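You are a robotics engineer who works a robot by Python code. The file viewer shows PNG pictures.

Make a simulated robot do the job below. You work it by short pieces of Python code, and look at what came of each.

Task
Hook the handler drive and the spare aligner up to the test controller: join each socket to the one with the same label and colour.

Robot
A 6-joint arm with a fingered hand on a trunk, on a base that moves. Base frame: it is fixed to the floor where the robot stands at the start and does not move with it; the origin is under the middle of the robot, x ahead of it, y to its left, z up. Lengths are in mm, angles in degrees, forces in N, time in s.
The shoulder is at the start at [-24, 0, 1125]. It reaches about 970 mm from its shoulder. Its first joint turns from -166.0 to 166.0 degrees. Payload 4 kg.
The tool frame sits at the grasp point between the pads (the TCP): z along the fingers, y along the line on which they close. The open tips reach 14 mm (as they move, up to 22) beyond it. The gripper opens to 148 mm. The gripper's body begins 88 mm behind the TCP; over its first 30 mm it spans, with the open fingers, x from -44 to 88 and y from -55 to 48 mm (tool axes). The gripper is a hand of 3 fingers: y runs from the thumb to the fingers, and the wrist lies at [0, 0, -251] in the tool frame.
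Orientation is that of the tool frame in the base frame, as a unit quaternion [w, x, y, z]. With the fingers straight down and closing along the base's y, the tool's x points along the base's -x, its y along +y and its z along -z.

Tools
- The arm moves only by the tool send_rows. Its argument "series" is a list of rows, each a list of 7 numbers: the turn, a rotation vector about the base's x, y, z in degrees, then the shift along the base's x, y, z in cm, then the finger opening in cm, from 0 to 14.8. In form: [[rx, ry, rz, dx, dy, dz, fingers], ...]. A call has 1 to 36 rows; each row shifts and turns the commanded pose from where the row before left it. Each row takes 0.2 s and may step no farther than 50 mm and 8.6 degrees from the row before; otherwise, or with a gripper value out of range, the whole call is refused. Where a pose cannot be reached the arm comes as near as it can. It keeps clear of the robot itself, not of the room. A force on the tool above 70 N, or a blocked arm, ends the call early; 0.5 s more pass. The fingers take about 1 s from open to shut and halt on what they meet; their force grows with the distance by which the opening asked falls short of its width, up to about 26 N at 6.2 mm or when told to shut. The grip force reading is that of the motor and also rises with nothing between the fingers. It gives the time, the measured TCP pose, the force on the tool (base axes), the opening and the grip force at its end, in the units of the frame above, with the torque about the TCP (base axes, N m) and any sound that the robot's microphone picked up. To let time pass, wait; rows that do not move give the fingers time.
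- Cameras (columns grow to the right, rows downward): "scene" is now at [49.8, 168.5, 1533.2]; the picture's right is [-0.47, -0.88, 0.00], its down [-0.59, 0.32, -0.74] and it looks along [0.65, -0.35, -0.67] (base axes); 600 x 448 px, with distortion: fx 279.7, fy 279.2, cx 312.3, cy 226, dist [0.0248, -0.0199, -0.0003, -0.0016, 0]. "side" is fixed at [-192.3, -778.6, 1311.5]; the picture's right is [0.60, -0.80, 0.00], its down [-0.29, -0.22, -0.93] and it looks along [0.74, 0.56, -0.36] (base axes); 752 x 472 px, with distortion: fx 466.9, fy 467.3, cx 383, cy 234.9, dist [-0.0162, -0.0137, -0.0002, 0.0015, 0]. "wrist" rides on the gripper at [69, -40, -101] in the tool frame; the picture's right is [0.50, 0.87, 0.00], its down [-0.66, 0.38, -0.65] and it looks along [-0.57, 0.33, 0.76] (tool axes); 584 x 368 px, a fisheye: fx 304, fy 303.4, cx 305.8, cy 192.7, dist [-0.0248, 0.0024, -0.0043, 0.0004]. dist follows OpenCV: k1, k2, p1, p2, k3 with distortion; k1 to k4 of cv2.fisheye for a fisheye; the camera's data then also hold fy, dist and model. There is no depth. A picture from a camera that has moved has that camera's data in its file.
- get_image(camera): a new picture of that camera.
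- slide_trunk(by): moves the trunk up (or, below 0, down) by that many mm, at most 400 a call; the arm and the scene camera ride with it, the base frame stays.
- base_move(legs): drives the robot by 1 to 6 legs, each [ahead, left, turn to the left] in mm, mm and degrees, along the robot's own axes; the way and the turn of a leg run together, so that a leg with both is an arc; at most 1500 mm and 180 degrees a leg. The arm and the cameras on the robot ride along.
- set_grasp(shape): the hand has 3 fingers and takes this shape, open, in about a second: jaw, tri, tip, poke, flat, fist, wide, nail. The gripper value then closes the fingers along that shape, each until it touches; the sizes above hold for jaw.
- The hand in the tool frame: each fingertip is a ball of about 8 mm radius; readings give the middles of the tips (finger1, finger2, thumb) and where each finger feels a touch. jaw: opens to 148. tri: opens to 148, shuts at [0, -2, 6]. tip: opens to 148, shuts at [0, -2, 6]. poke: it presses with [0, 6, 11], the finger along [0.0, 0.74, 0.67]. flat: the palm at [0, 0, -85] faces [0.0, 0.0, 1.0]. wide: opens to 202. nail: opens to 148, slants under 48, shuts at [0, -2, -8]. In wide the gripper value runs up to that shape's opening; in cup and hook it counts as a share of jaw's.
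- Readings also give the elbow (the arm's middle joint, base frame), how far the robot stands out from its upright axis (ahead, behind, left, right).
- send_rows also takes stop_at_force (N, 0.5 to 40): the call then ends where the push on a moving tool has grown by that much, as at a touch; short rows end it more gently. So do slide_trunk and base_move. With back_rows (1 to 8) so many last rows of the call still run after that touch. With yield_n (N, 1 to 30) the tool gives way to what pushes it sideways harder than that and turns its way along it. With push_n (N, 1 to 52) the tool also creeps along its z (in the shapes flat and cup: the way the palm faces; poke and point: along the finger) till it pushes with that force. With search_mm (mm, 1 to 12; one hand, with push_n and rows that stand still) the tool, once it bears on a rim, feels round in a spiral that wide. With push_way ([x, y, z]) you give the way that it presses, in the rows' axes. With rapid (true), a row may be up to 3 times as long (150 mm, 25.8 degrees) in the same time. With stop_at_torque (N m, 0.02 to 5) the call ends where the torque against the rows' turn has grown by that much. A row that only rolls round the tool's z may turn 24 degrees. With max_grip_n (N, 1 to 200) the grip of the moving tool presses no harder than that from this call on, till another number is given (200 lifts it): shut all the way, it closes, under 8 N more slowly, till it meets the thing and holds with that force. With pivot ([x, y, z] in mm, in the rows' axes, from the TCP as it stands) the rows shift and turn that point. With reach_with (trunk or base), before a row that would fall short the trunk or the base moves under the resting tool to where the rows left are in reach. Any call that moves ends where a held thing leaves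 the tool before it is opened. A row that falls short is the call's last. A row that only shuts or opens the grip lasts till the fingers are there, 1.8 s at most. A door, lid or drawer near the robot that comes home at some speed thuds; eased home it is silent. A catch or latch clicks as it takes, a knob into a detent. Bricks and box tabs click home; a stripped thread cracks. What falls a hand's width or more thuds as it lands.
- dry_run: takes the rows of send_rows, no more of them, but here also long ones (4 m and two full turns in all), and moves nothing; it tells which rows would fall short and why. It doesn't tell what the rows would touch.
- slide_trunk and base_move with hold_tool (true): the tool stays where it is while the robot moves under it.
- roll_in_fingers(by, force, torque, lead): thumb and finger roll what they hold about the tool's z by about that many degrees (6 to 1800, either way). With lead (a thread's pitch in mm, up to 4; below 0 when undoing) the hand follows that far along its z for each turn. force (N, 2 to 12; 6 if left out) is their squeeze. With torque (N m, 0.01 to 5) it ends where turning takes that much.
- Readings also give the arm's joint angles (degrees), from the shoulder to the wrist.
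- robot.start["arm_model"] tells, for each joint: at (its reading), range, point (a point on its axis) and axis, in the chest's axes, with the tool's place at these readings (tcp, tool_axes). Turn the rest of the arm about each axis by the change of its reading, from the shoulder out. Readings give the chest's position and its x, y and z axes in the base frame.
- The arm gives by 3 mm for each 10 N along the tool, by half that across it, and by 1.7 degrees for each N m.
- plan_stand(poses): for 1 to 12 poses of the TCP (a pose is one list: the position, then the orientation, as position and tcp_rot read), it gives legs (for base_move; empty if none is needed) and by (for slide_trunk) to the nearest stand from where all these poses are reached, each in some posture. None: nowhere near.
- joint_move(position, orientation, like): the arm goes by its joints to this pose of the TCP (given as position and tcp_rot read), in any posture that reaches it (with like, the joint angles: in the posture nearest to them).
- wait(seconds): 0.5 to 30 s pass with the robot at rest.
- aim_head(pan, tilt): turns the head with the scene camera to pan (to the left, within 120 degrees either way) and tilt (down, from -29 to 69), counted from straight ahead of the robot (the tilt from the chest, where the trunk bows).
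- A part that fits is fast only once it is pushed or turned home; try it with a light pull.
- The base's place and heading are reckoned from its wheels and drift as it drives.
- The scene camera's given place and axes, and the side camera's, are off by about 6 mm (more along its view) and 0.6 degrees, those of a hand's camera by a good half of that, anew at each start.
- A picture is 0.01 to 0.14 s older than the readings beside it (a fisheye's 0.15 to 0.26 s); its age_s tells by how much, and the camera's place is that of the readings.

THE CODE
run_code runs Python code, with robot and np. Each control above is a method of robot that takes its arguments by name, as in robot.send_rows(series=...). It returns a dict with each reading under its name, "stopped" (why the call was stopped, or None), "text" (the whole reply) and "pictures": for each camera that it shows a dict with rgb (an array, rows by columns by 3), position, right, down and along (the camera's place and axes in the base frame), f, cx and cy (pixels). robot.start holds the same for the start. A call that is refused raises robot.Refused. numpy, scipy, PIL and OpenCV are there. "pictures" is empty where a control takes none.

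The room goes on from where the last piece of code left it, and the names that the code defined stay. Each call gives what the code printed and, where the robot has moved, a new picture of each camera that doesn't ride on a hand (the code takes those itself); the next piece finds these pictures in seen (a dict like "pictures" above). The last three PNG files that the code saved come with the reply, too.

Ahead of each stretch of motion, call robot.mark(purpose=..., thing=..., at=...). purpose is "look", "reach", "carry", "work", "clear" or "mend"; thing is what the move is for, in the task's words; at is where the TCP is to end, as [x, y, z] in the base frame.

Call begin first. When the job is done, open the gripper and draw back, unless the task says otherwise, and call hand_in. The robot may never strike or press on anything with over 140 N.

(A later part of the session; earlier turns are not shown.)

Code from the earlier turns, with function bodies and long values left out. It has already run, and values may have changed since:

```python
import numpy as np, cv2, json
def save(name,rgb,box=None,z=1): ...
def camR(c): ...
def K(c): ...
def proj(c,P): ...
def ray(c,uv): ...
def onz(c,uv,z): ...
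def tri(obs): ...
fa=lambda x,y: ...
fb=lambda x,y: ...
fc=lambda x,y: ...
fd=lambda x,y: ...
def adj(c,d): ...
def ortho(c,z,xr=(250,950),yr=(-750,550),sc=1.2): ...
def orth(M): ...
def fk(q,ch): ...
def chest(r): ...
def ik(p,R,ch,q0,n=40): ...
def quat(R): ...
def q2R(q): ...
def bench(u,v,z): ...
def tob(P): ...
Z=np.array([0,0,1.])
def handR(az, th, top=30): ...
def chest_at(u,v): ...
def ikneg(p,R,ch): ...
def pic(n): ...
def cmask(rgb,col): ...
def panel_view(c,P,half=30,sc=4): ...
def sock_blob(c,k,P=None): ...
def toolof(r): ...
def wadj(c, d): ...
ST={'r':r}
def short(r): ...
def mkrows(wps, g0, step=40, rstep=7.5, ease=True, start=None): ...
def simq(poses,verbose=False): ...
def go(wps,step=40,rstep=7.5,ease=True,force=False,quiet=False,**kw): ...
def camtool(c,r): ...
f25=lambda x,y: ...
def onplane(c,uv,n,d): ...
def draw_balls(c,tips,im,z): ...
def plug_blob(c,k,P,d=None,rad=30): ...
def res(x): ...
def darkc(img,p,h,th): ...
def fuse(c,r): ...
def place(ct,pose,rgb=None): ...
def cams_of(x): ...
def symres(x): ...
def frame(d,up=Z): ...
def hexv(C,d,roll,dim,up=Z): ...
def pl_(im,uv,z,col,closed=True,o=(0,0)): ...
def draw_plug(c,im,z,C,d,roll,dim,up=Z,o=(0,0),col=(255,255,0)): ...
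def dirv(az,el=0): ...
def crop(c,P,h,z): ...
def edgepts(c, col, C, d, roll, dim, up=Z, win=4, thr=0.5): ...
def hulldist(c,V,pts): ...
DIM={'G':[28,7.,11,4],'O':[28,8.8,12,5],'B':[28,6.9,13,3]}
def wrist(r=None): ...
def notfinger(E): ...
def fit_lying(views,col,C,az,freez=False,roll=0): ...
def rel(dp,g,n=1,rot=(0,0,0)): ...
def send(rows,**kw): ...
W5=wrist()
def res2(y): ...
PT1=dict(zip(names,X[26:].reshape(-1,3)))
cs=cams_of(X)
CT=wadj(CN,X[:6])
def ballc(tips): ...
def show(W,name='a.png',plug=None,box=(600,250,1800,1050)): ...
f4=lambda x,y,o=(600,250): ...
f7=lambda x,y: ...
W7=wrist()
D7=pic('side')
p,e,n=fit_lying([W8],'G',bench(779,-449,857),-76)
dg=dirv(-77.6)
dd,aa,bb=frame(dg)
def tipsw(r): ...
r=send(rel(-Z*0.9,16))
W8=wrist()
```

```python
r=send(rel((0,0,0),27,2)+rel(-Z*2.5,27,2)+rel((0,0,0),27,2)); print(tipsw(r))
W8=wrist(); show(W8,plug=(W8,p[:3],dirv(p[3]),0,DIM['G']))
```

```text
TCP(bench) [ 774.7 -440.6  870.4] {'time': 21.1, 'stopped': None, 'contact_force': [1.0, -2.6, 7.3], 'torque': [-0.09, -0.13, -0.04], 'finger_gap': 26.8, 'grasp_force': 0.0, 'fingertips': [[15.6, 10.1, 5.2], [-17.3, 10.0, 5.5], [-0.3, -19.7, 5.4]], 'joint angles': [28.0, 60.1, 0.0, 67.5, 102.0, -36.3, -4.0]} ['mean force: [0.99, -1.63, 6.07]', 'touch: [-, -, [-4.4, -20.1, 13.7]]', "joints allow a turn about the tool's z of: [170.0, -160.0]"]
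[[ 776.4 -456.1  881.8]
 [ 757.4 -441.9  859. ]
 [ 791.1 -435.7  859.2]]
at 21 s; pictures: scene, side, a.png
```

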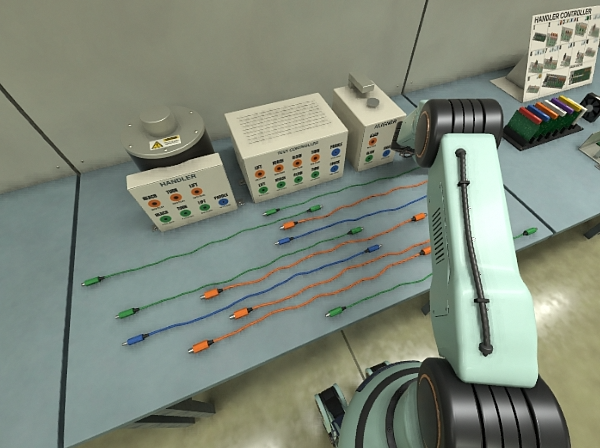

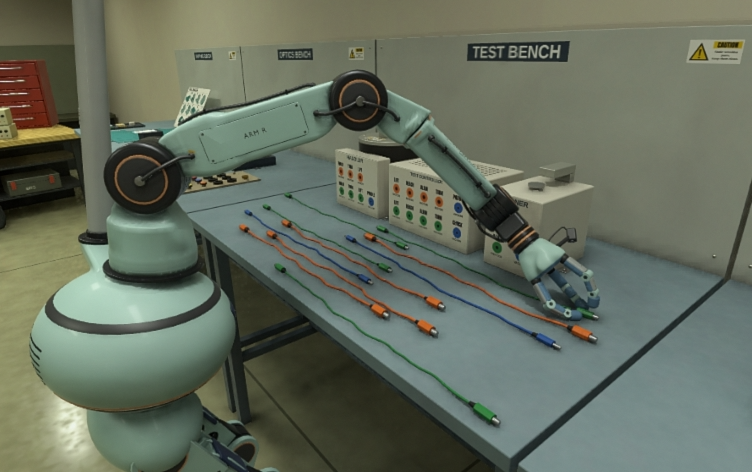

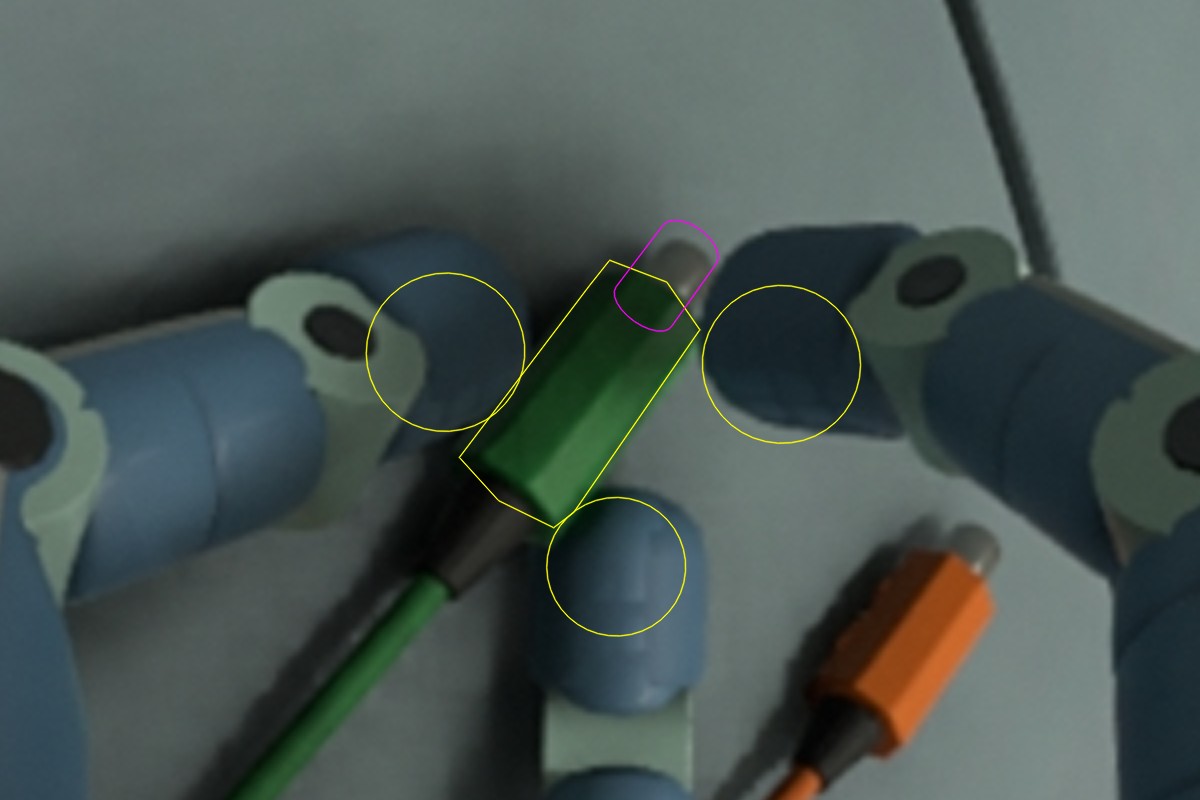

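```python
def touches(r):
    l=[x for x in r['text'].split('\n') if x.startswith('touch')]
    if not l: return [None]*3
    return eval(l[0].split(':',1)[1].replace('-,','None,').replace('-]','None]'))
def rep(r):
    p,R=toolof(r); print('  tips',tipsw(r).round(1).tolist(),'touch rel',[None if t is None else tob(R@(np.array(t)-c)).round(1).tolist() for t,c in zip(touches(r),r['fingertips'])])
r=send(rel((0,0,0),23)+rel(-Z*.5,19)); rep(r)
r=send(rel((0,0,0),15)); rep(r)
W8=wrist(); show(W8,plug=(W8,p[:3],dirv(p[3]),0,DIM['G']))
```

```text
TCP(bench) [ 774.6 -441.2  867.6] {'time': 22.3, 'stopped': None, 'contact_force': [-0.2, 0.0, 2.5], 'torque': [-0.08, -0.01, 0.0], 'finger_gap': 20.0, 'grasp_force': 10.6, 'fingertips': [[4.9, 3.3, 0.0], [-10.9, 8.9, 3.0], [-0.2, -14.3, 4.0]], 'joint angles': [27.9, 60.2, 0.0, 67.6, 102.0, -36.3, -3.9]} ['touch: [[0.2, 3.0, 9.0], [-9.6, 3.0, 4.3], [-3.1, -8.2, 3.9]]', "joints allow a turn about the tool's z of: [170.0, -170.0]"]
  tips [[774.8, -444.8, 872.2], [761.5, -442.8, 861.8], [786.4, -437.7, 859.4]] touch rel [[-1.3, -4.8, -8.9], [5.7, 1.1, -2.2], [-6.6, -1.4, 0.5]]
TCP(bench) [ 775.1 -441.6  868.9] {'time': 23.0, 'stopped': None, 'contact_force': [-0.9, 0.0, 5.3], 'torque': [-0.03, 0.01, -0.02], 'finger_gap': 20.6, 'grasp_force': 24.2, 'fingertips': [[2.8, 1.7, -1.2], [-10.1, 8.4, 3.3], [0.1, -13.6, 2.4]], 'joint angles': [27.9, 60.2, 0.0, 67.6, 101.9, -36.3, -3.9]} ['mean force: [-0.44, 0.66, 3.91]', 'touch: [[-1.0, 1.6, 7.0], [-8.9, 3.3, 4.5], [-3.1, -10.1, 4.7]]', "joints allow a turn about the tool's z of: [170.0, -170.0]"]
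  tips [[775.2, -442.6, 872.2], [762.9, -443.5, 863.3], [786.3, -437.3, 862.2]] touch rel [[-1.0, -4.6, -7.7], [4.9, 0.9, -1.9], [-4.3, -2.0, -2.2]]
at 23 s; pictures: scene, side, a.png
```

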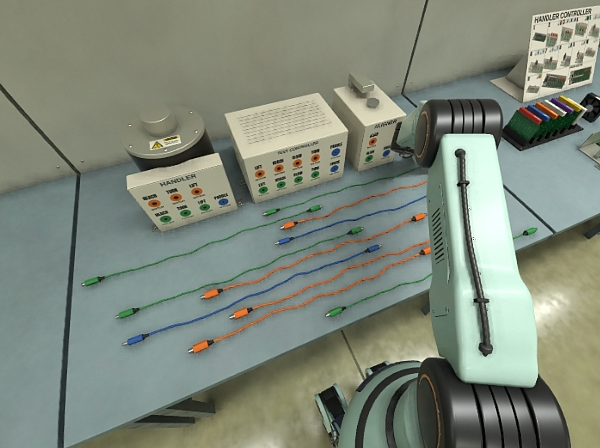

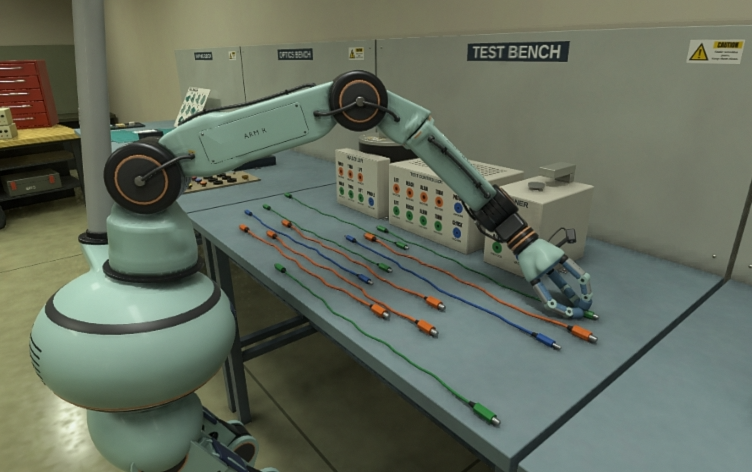

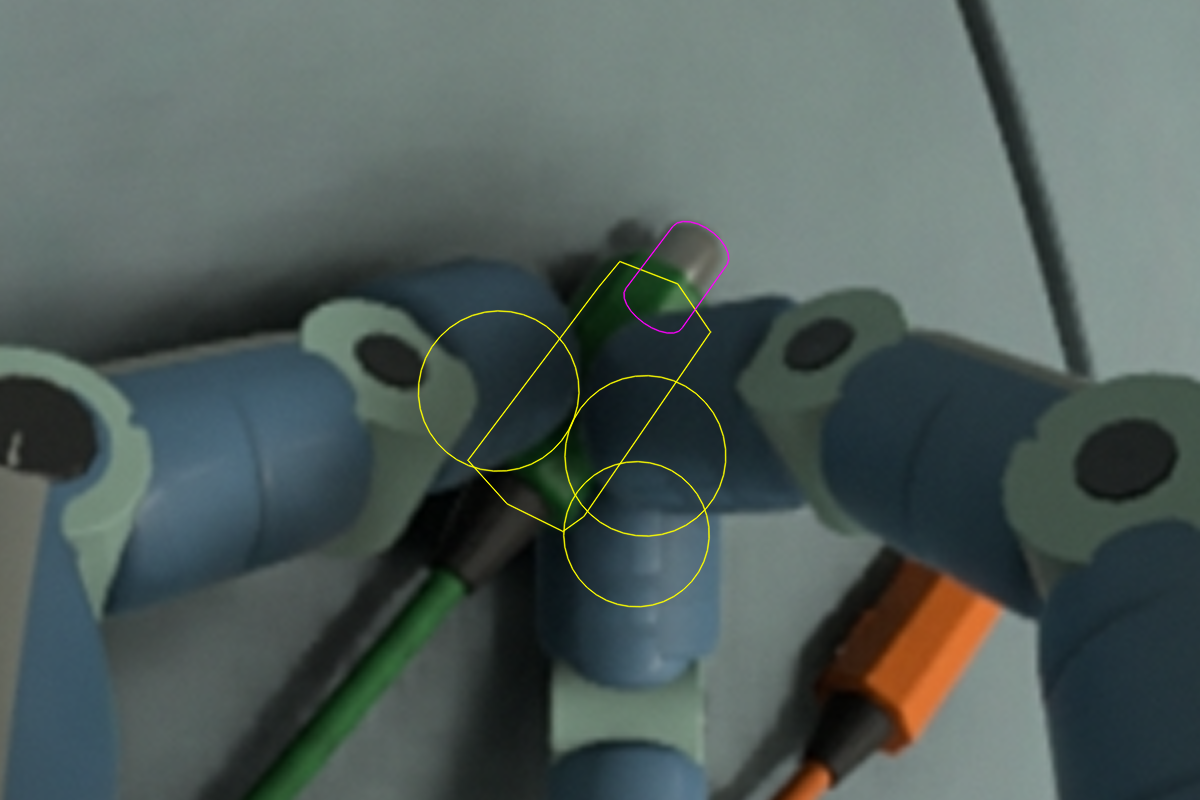

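```python
robot.mark(purpose='carry',thing='green lead for ALIGN',at=[float(a) for a in PT1['A_g']-bench(25,0,0)])
r=send(rel(Z*6,15,2)+rel(Z*24,15,3)); rep(r)
W9=wrist(); show(W9); D7=pic('side'); save('b.png',D7['rgb'],(480,200,620,350),7)
```

```text
TCP(bench) [ 777.2 -443.1  887.9] {'time': 24.5, 'stopped': 'stopped in row 5: the held thing left the tool; the commanded pose is now the measured one', 'contact_force': [0.1, -0.1, 0.2], 'torque': [0.0, 0.0, 0.0], 'finger_gap': 14.6, 'grasp_force': 10.2, 'fingertips': [[5.8, 2.1, 1.9], [-6.1, 3.1, 2.4], [0.2, -8.4, 1.3]], 'joint angles': [28.1, 58.1, 0.0, 68.1, 104.3, -36.5, -6.9]} ["joints allow a turn about the tool's z of: [180.0, -160.0]", 'stopped in row 5: the held thing left the tool; the commanded pose is now the measured one']
  tips [[779.2, -448.1, 891.5], [771.5, -443.7, 883.5], [784.2, -440.4, 883.9]] touch rel [None, None, None]
at 25 s; pictures: scene, side, a.png, b.png
```

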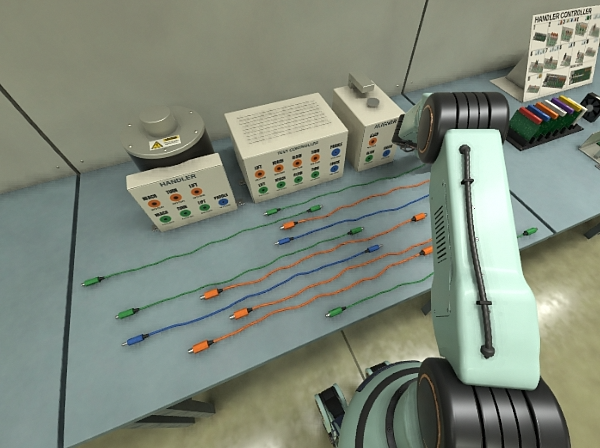

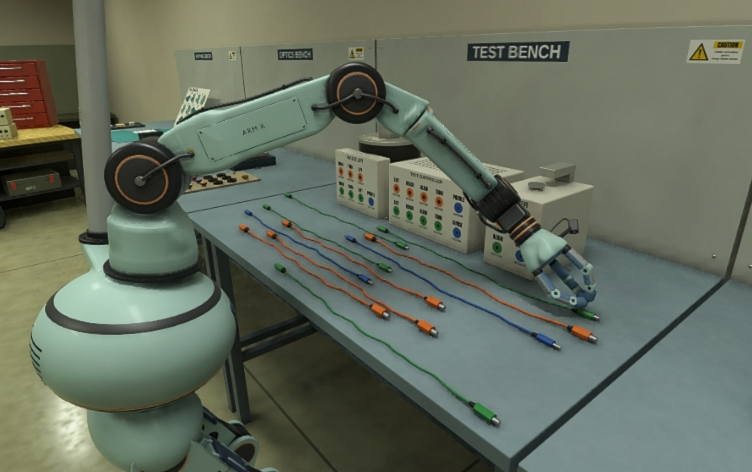

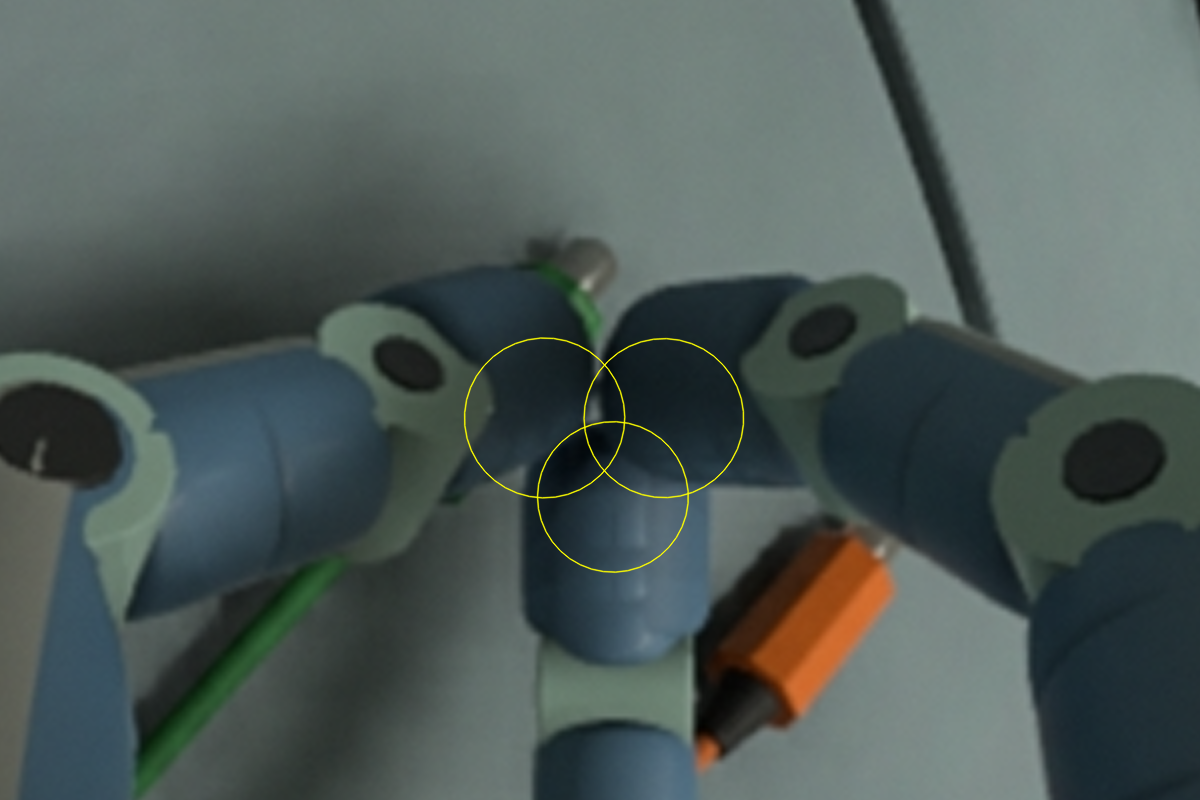

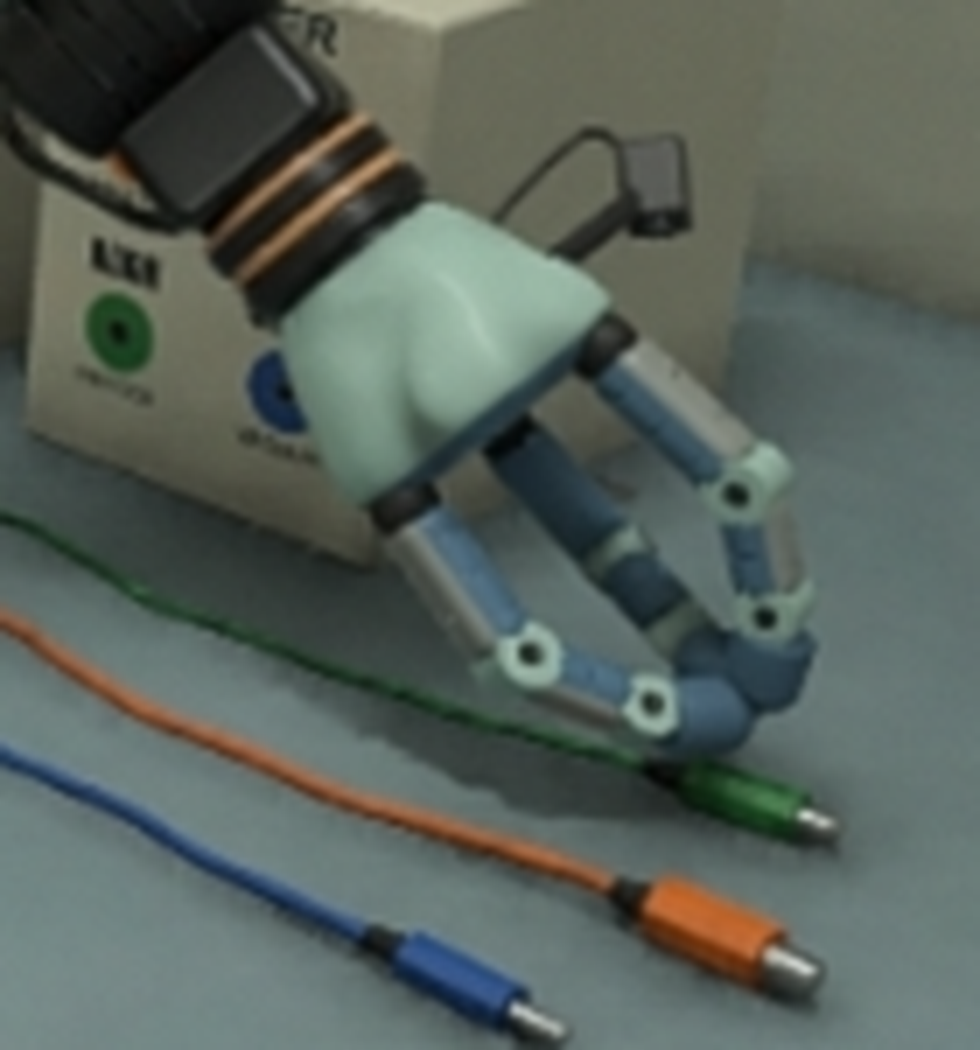

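```python
robot.mark(purpose='mend',thing='green lead for ALIGN',at=[float(a) for a in bench(775,-445,905)])
ST['g']=15
r=go([(bench(776,-445,915),handR(-80,34),40)])
r=robot.set_grasp(shape='nail'); ST['r']=r; ST['g']=148; short(r)
r=send(rel((0,0,0),30,3)); rep(r)
W9=wrist(); show(W9,box=(300,250,2000,1250)); D7=pic('side'); save('b.png',D7['rgb'],(490,190,630,340),7)
```

```text
TCP(bench) [ 775.2 -446.4  915.8] {'time': 25.7, 'stopped': None, 'contact_force': [0.0, -0.2, 0.2], 'torque': [0.0, 0.01, -0.05], 'finger_gap': 38.9, 'grasp_force': 0.0, 'fingertips': [[24.0, 13.6, 5.9], [-23.8, 13.7, 6.1], [0.5, -28.7, 6.1]], 'joint angles': [32.6, 56.8, 0.0, 56.3, 147.8, -41.3, -51.0]} ["joints allow a turn about the tool's z of: [220.0, -120.0]"]
TCP(bench) [ 775.2 -446.2  915.5] {'time': 26.6, 'stopped': None, 'contact_force': [-1.1, 0.6, 0.2], 'torque': [-0.02, -0.01, 0.01], 'finger_gap': 139.2, 'grasp_force': 0.1, 'fingertips': [[69.8, 39.9, 6.8], [-70.2, 39.7, 7.5], [0.2, -80.6, 6.4]], 'joint angles': [32.6, 56.8, 0.0, 56.3, 147.8, -41.2, -50.9]} []
TCP(bench) [ 775.2 -446.2  915.5] {'time': 29.5, 'stopped': None, 'contact_force': [0.1, -0.2, -0.3], 'torque': [-0.01, 0.02, 0.02], 'finger_gap': 30.1, 'grasp_force': 0.0, 'fingertips': [[20.0, 11.3, -7.8], [-19.4, 11.2, -8.0], [-0.2, -23.6, -8.6]], 'joint angles': [32.6, 56.8, 0.0, 56.3, 147.8, -41.2, -50.9]} ['mean force: [0.05, -0.07, 0.16]', "joints allow a turn about the tool's z of: [220.0, -120.0]"]
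  tips [[778.0, -460.6, 934.8], [753.7, -436.0, 915.9], [792.6, -428.1, 915.9]] touch rel [None, None, None]
at 30 s; pictures: scene, side, a.png, b.png
```

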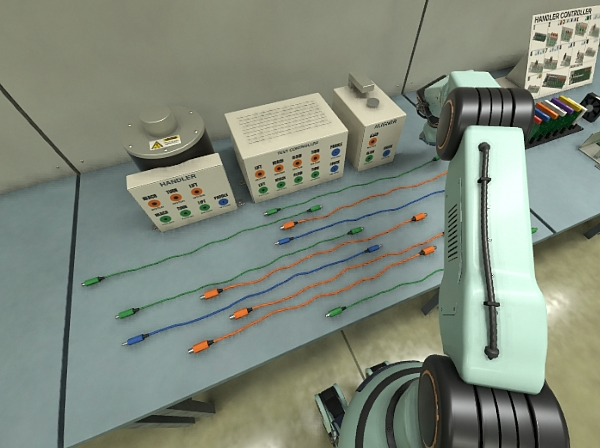

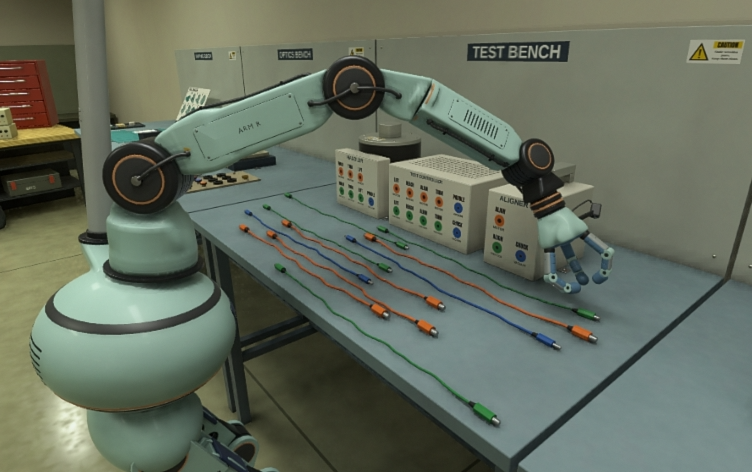

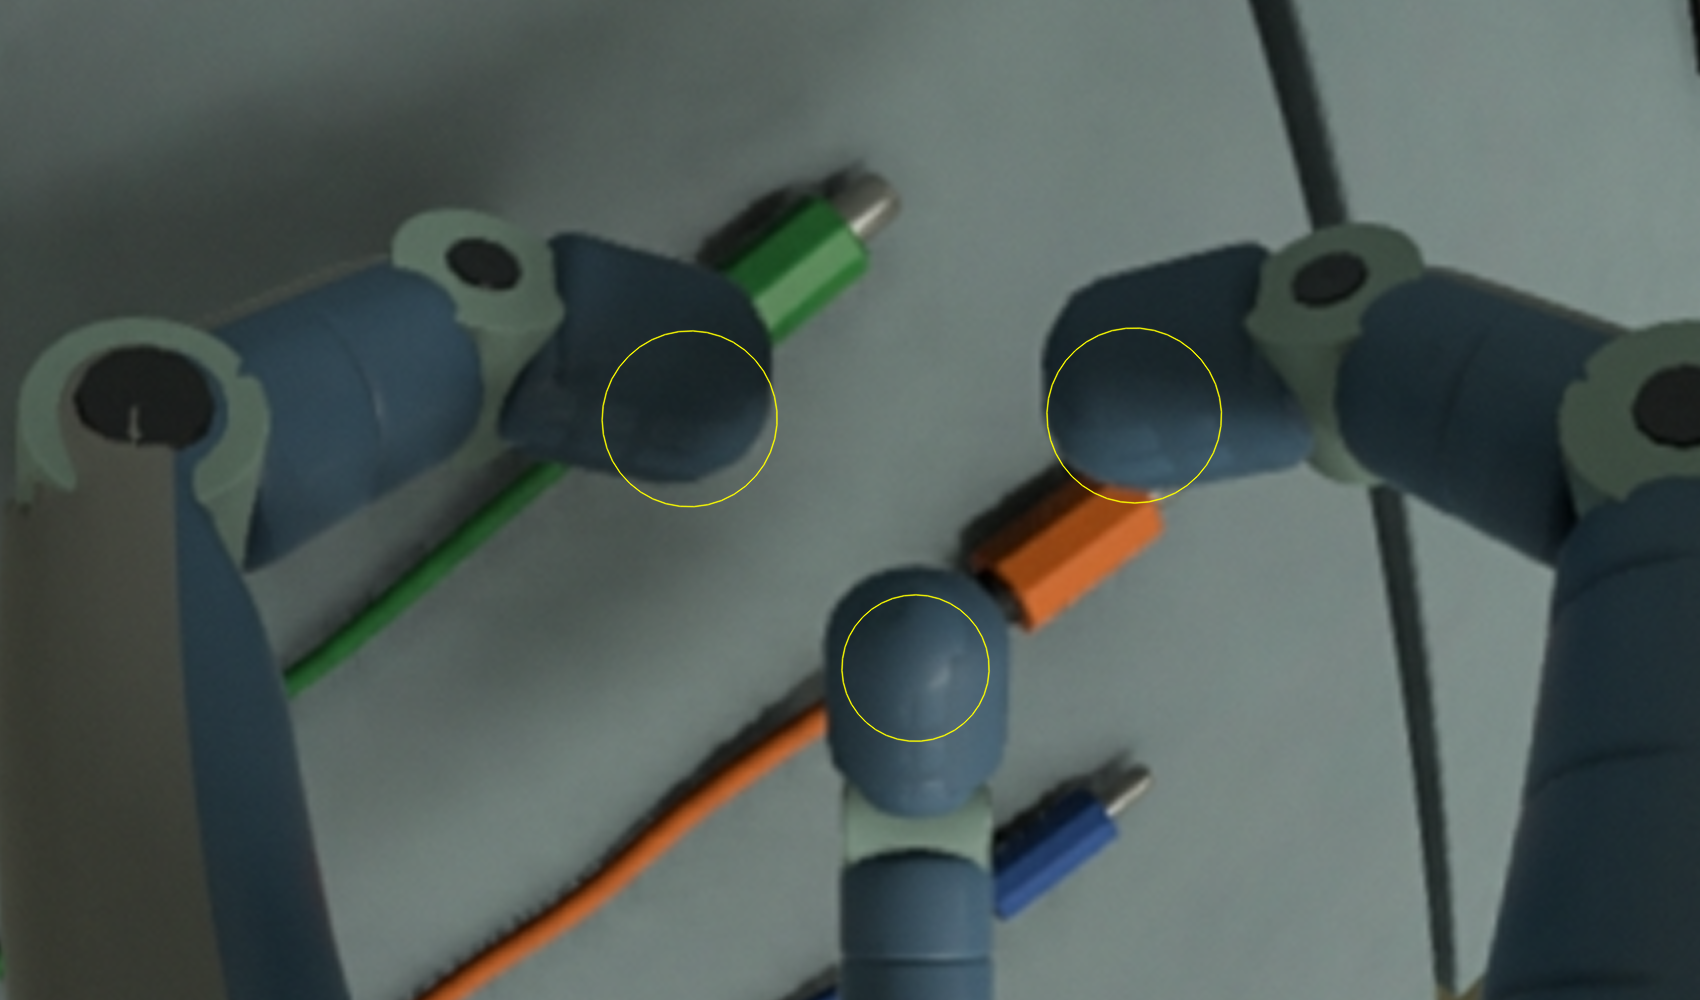

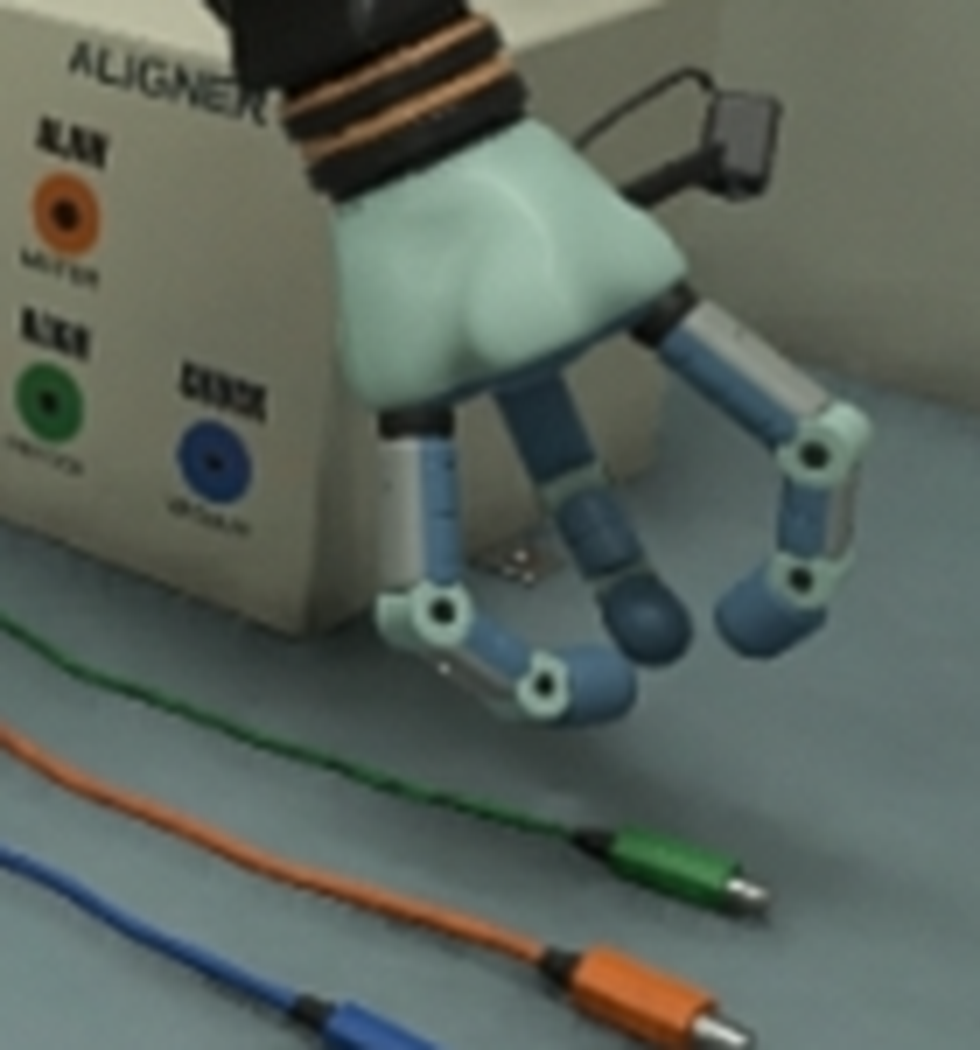

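```python
TZ=850.5
DIM['G'][:2]=[29,7.3]
p,e,n=fit_lying([W9],'G',bench(780,-455,857),-84); print(tob(p[:3]),p[3],e,n)
Dc=dict(cs['D']); Dc['rgb']=D7['rgb']
p2,e,n=fit_lying([Dc],'G',p[:3],-84); print(tob(p2[:3]),p2[3],e,n)
im,o=crop(W9,p[:3],50,6); draw_plug(W9,im,6,p[:3],dirv(p[3]),0,DIM['G'],o=o)
im2,o=crop(Dc,p[:3],25,12); draw_plug(Dc,im2,12,p[:3],dirv(p[3]),0,DIM['G'],o=o); save('a.png',np.hstack([im,im2]))
for nm,uv in(('thPIP',(143,398)),('thDIP',(484,263))):
    P=onplane(CT,f4(*uv,(300,250)),(1,0,0),9.5); print(nm,-P[1].round(1),P[2].round(1))
```

```text
[ 777.1 -453.7  857. ] -83.05971391168036 0.23832333043395693 [68]
[ 776.1 -454.5  857. ] -75.02220519477008 0.2843458143943849 [33]
thPIP 61.8 -42.4
thDIP 45.8 -13.4
at 30 s; pictures: a.png
```

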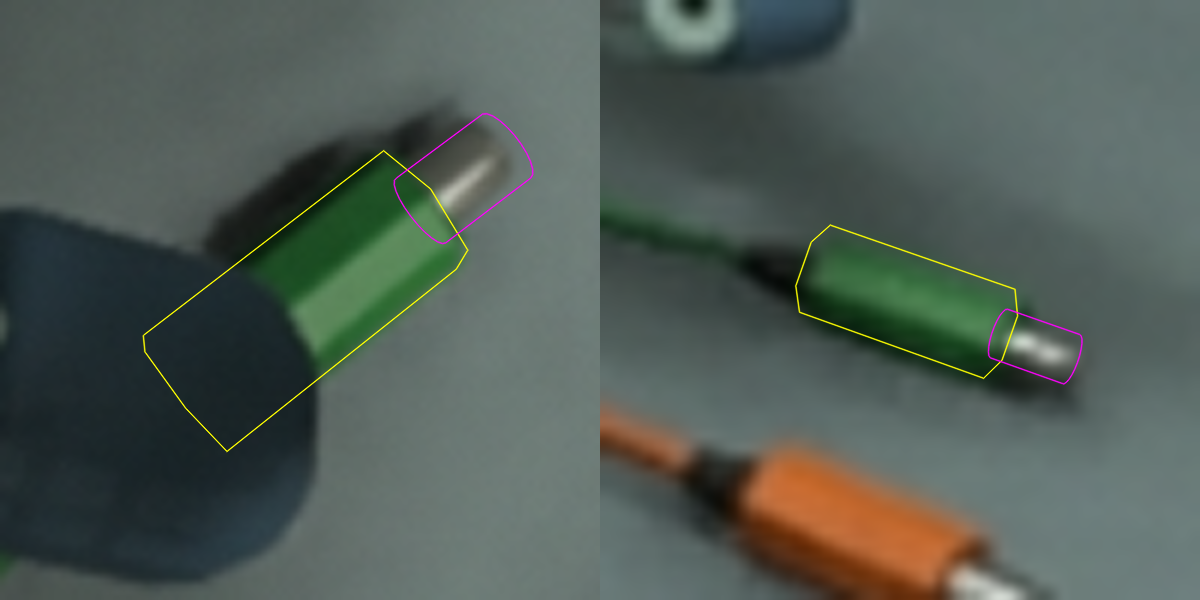

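```python
def gam(a,g=.6): return (255*(np.asarray(a)/255.)**g).astype(np.uint8)
t=[]
for c,P in((W5,PT1['G1R']),(W8,bench(776,-450,857)),(W9,p[:3])):
    t.append(gam(crop(c,P,42,6)[0]))
t2=[gam(crop(c,P,42,6)[0]) for c,P in((W5,PT1['O1R']),(W9,PT1['O1R']),(W9,PT1['B1R']))]
save('a.png',np.vstack([np.hstack(t),np.hstack(t2)]))
```

```text
at 30 s; pictures: a.png
```

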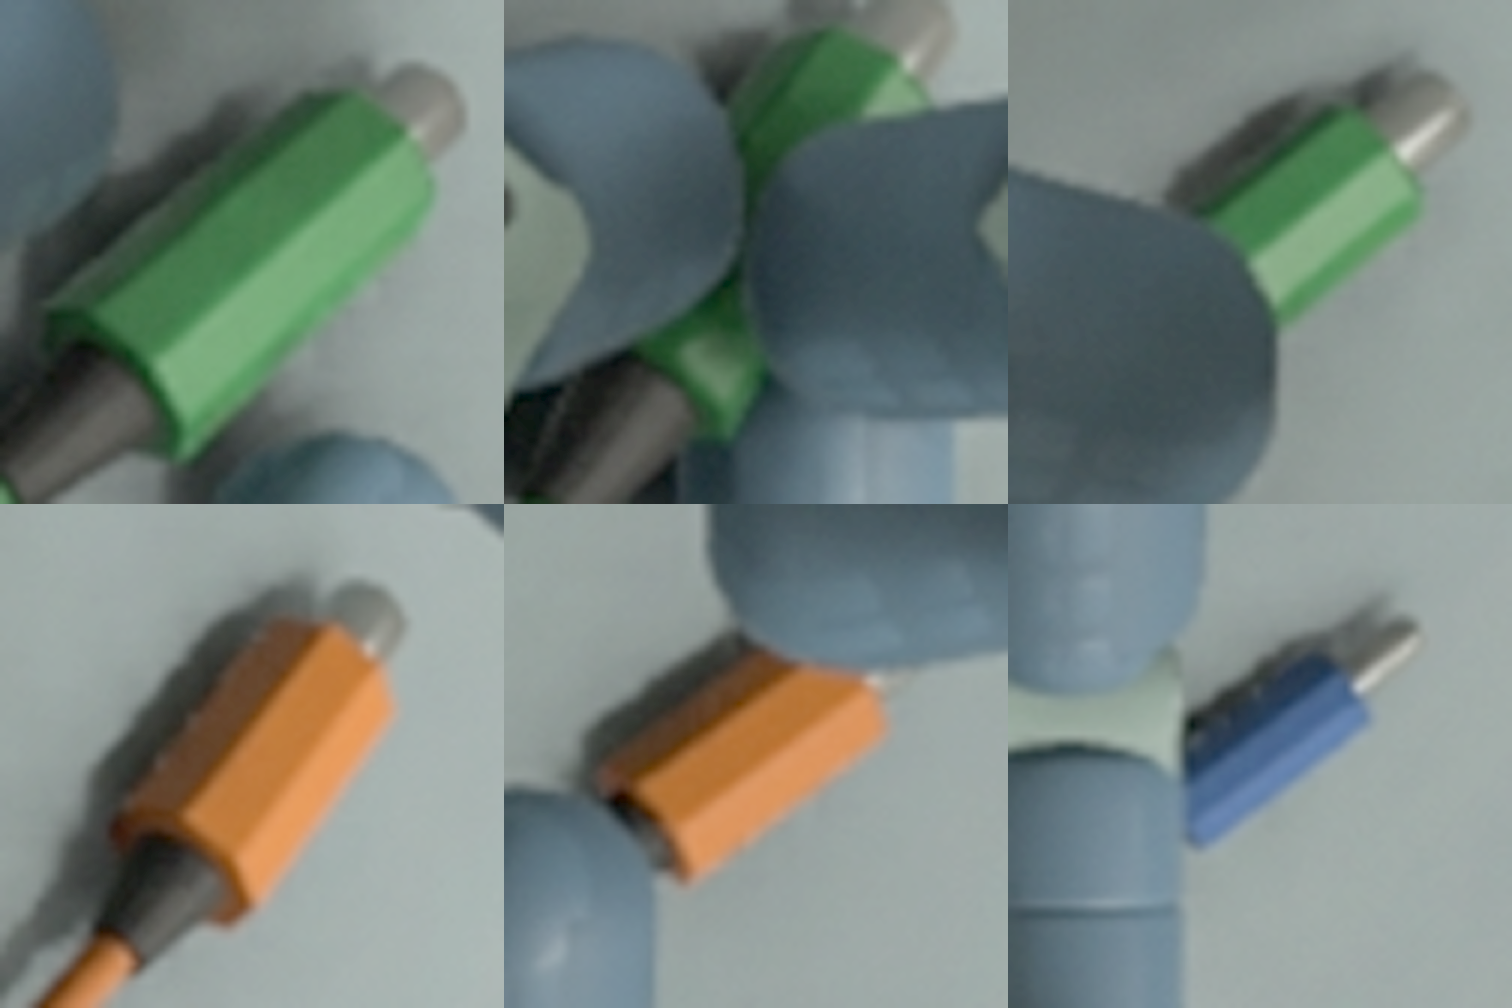

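```python
def hexv(C,d,roll,dim,up=Z):
    d,a,b=frame(d,up); an=np.radians(roll+22.5+45*np.arange(8)); ring=dim[1]/np.cos(np.pi/8)*(np.cos(an)[:,None]*a+np.sin(an)[:,None]*b)
    return np.vstack([C+ring-d*dim[0]/2,C+ring+d*dim[0]/2])
DIM={'G':[29,6.9,10,4],'O':[29,8.3,12,5],'B':[28,6.5,13,3]}
p,e,n=fit_lying([W9],'G',bench(777,-454,857.4),-83); print(tob(p[:3]),p[3],e,n)
Cg=p[:3]; az=-81
PIN=np.array([-9*.866,-9*.5,6.])
def grasp_pose(C,az,yaw=0,th=52,back=8,h=859.3):
    R=handR(az+yaw,th); pin=C-back*dirv(az); pin[2]=h; return pin-R@PIN,R
pg,Rg=grasp_pose(Cg,az)
r=robot.set_grasp(shape='tip'); ST['r']=r; ST['g']=148
r=go([(bench(776,-446,912),handR(-80,40),28),(pg+Z*22,Rg,28)],step=12,rstep=4)
r=send(rel((0,0,0),28,1)); rep(r)
W9=wrist(); p,e,n=fit_lying([W9],'G',Cg,az); print(tob(p[:3]),p[3],e,n)
show(W9,plug=(W9,p[:3],dirv(p[3]),0,DIM['G']))
```

```text
[ 777.1 -453.4  857.4] -84.3287292597676 0.39479485767671463 [69]
TCP(bench) [ 776.5 -443.8  892.4] {'time': 32.1, 'stopped': None, 'contact_force': [-0.4, 0.0, -0.3], 'torque': [0.0, 0.0, 0.02], 'finger_gap': 59.3, 'grasp_force': 0.1, 'fingertips': [[27.4, 17.0, 6.4], [-28.1, 15.9, 5.9], [-0.6, -43.0, 6.0]], 'joint angles': [28.2, 58.3, 0.0, 66.9, 106.3, -37.4, -8.4]} ["joints allow a turn about the tool's z of: [180.0, -160.0]"]
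TCP(bench) [ 776.2 -443.8  892.3] {'time': 33.2, 'stopped': None, 'contact_force': [0.9, 0.0, -0.8], 'torque': [-0.01, -0.01, -0.02], 'finger_gap': 27.7, 'grasp_force': 0.0, 'fingertips': [[16.6, 10.2, 6.7], [-16.7, 9.7, 4.3], [-0.6, -22.9, 6.1]], 'joint angles': [28.2, 58.3, 0.0, 66.9, 106.3, -37.4, -8.4]} ['mean force: [0.17, -0.19, -0.49]', "joints allow a turn about the tool's z of: [180.0, -160.0]"]
  tips [[778.4, -461.1, 903.4], [759.3, -443.9, 882.1], [795.1, -438.2, 879.2]] touch rel [None, None, None]
[ 777.4 -452.7  857.4] -81.94840858419167 0.16095624801278063 [44]
at 33 s; pictures: scene, side, a.png
```

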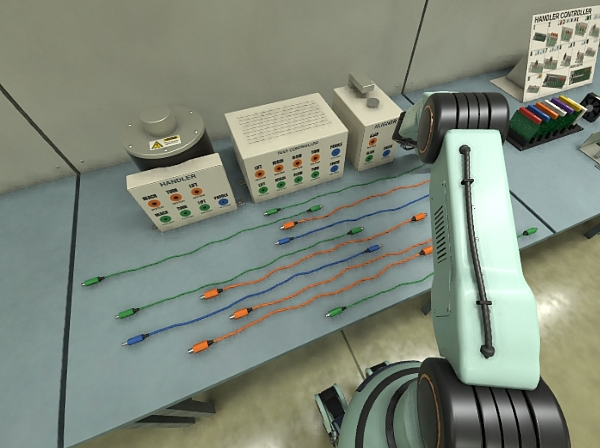

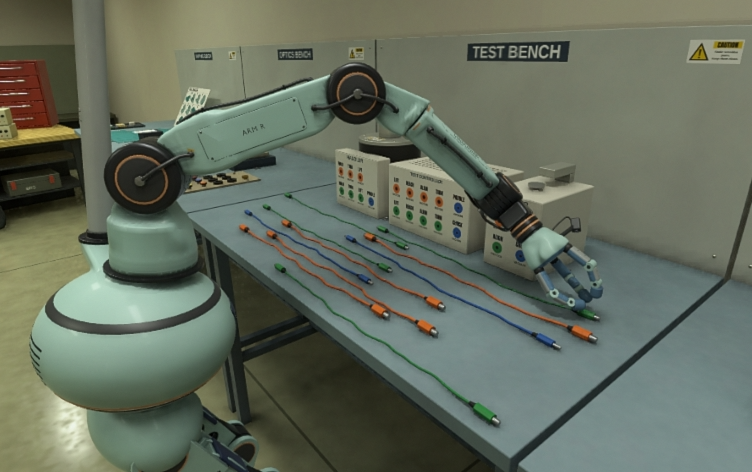

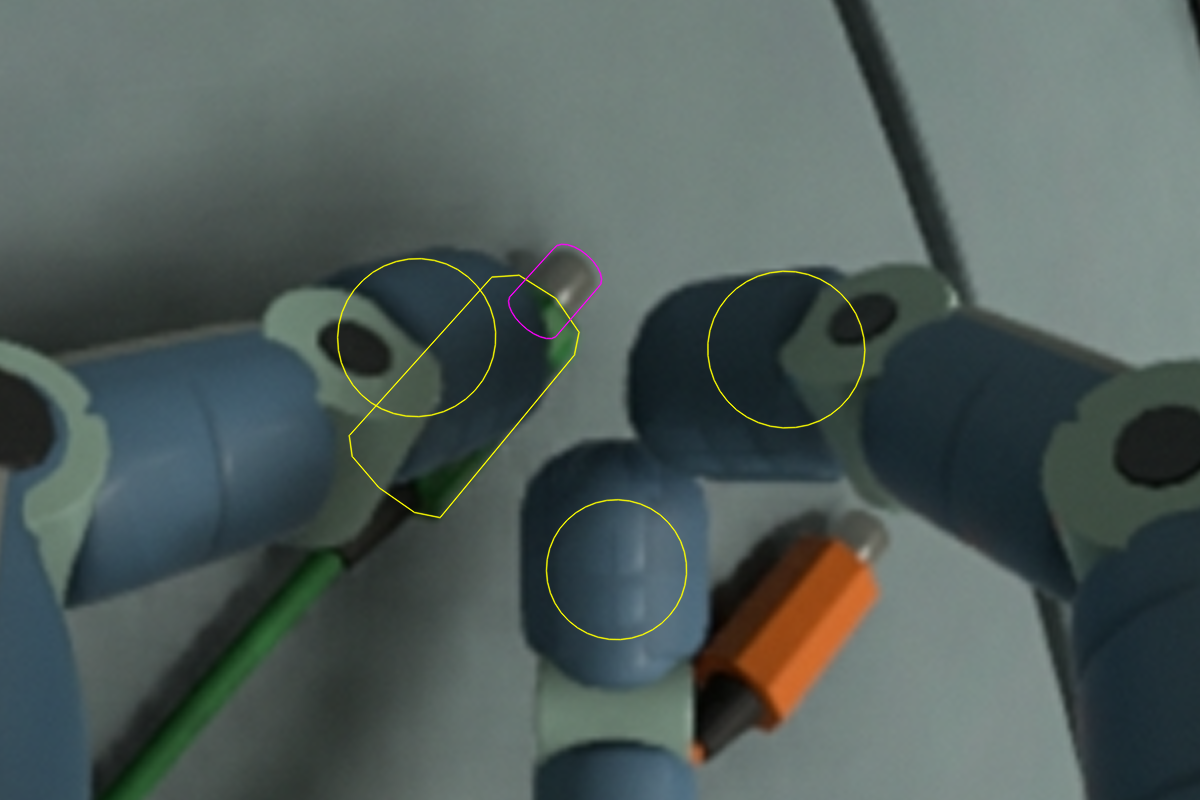

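```python
Wa=wrist()
r=robot.wait(seconds=0.5); ST['r']=r; short(r)
W9=wrist(); p,e,n=fit_lying([W9],'G',Cg,az); print(tob(p[:3]),p[3],e,n)
show(Wa,'b.png'); show(W9,plug=(W9,p[:3],dirv(p[3]),0,DIM['G']))
```

```text
TCP(bench) [ 776.2 -443.8  892.3] {'time': 33.7, 'stopped': None, 'contact_force': [1.3, 0.1, -0.3], 'torque': [0.01, 0.03, -0.02], 'finger_gap': 28.2, 'grasp_force': 0.0, 'fingertips': [[18.9, 11.2, 6.1], [-18.8, 10.7, 6.0], [0.5, -21.9, 5.8]], 'joint angles': [28.2, 58.3, 0.0, 66.9, 106.3, -37.4, -8.4]} ['mean force: [0.03, 0.14, -0.03]']
[ 777.5 -452.5  857.4] -81.85813923180308 0.15289354939250188 [74]
at 34 s; pictures: scene, side, b.png, a.png
```

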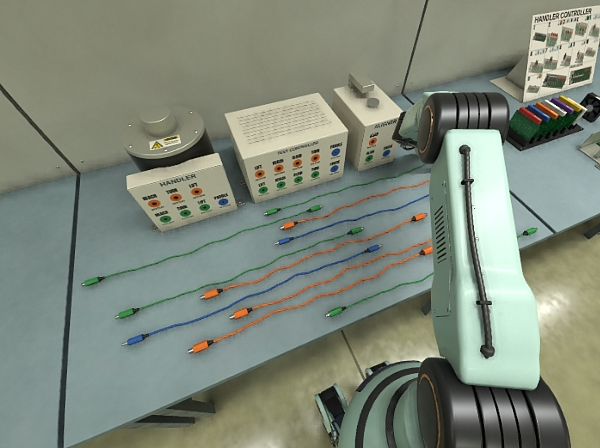

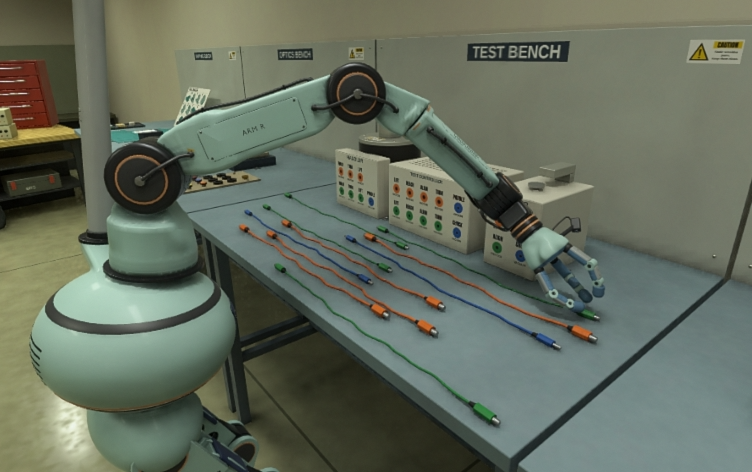

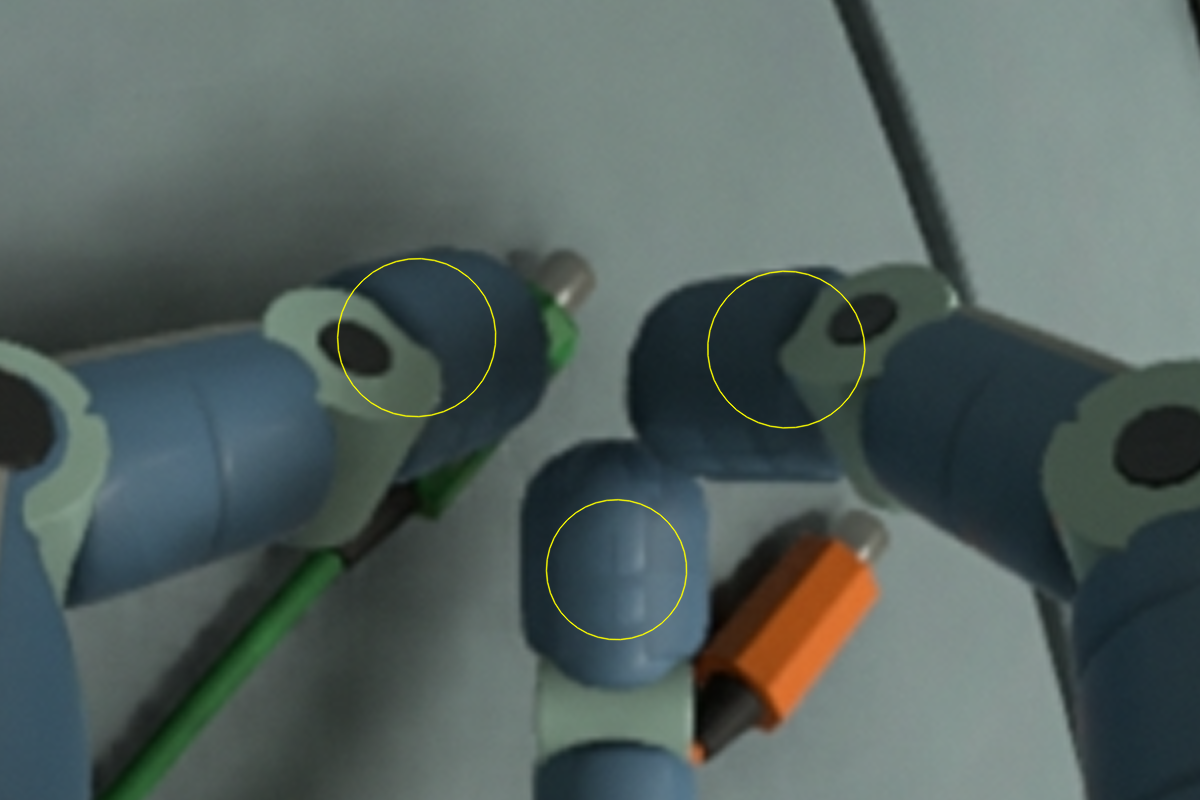

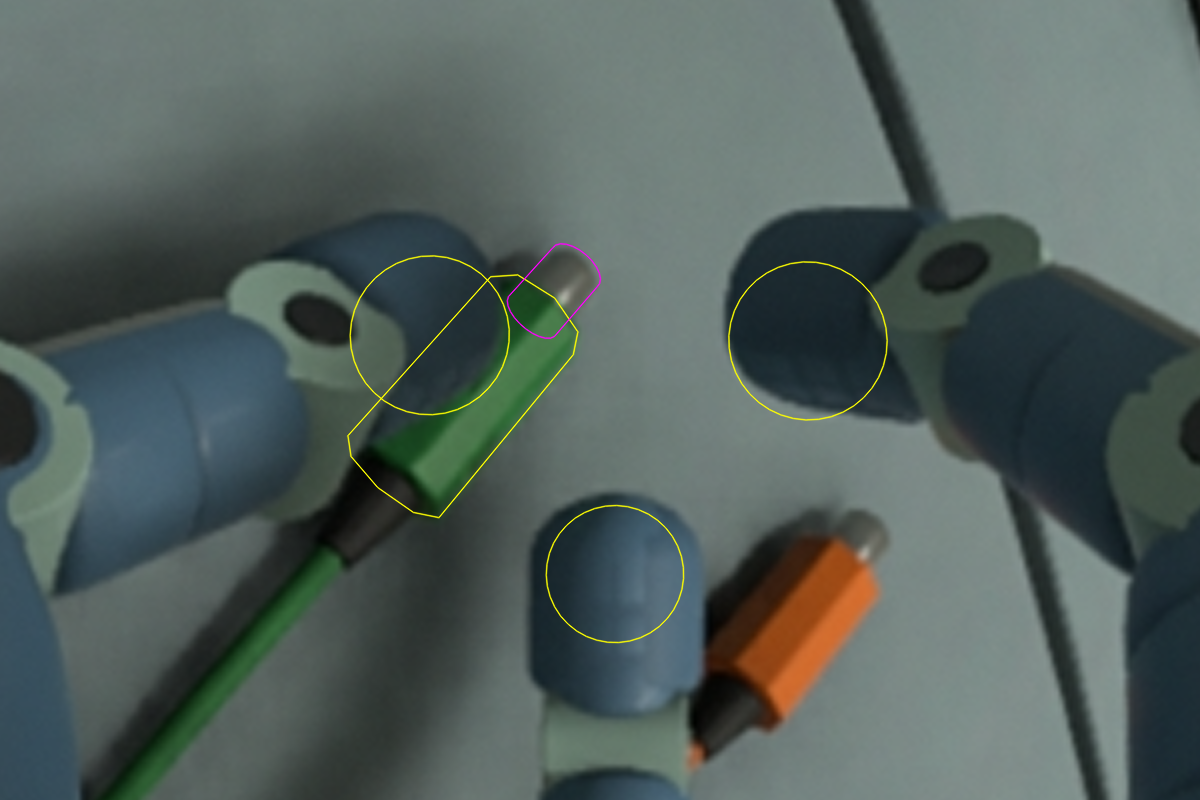

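```python
Cg=p[:3]; az=p[3]
pg,Rg=grasp_pose(Cg,az,yaw=-81-az); d=pg-ST['pose'][0]; print(tob(pg),d)
r=send(rel(np.r_[d[:2],d[2]+7],28,2)+rel((0,0,-7),28,2)); rep(r)
r=send(rel(-Z*.6,14)+rel((0,0,0),14,2),max_grip_n=3); rep(r)
W9=wrist(); show(W9,plug=(W9,p[:3],dirv(p[3]),0,DIM['G']))
```

```text
[ 776.5 -445.4  870.1] [  0.   -0.8 -21.6]
TCP(bench) [ 777.3 -444.8  870.7] {'time': 35.0, 'stopped': None, 'contact_force': [1.2, -0.6, 3.3], 'torque': [0.0, -0.05, -0.01], 'finger_gap': 28.2, 'grasp_force': 0.1, 'fingertips': [[18.9, 11.2, 6.1], [-17.9, 11.4, 5.8], [0.1, -22.0, 4.8]], 'joint angles': [28.0, 60.6, 0.0, 65.9, 104.5, -37.1, -6.0]} ['touch: [-, [-26.0, 9.3, 11.1], [-4.0, -22.1, 13.9]]', "joints allow a turn about the tool's z of: [170.0, -160.0]"]
  tips [[779.9, -463.1, 884.1], [758.5, -446.3, 859.4], [795.7, -438.8, 859.2]] touch rel [None, [-2.3, 0.5, -9.6], [-1.1, -5.1, -8.5]]
TCP(bench) [ 776.6 -445.4  869.3] {'time': 36.1, 'stopped': None, 'contact_force': [0.4, 0.1, -0.2], 'torque': [0.0, -0.01, 0.02], 'finger_gap': 17.6, 'grasp_force': 3.1, 'fingertips': [[12.3, 6.1, 3.7], [-13.6, 7.8, 5.7], [-0.2, -14.9, 5.5]], 'joint angles': [28.1, 60.8, 0.0, 65.9, 104.6, -37.1, -6.1]} ['mean force: [0.21, 0.17, 0.55]', 'touch: [-, [-10.1, 3.1, 6.3], [-3.2, -9.8, 5.1]]', "joints allow a turn about the tool's z of: [170.0, -160.0]"]
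  tips [[779.2, -456.5, 877.8], [763.2, -447.1, 859.5], [789.2, -443.0, 859.9]] touch rel [None, [5.9, 0.0, 0.2], [-5.9, -0.6, 0.2]]
at 36 s; pictures: scene, side, a.png
```

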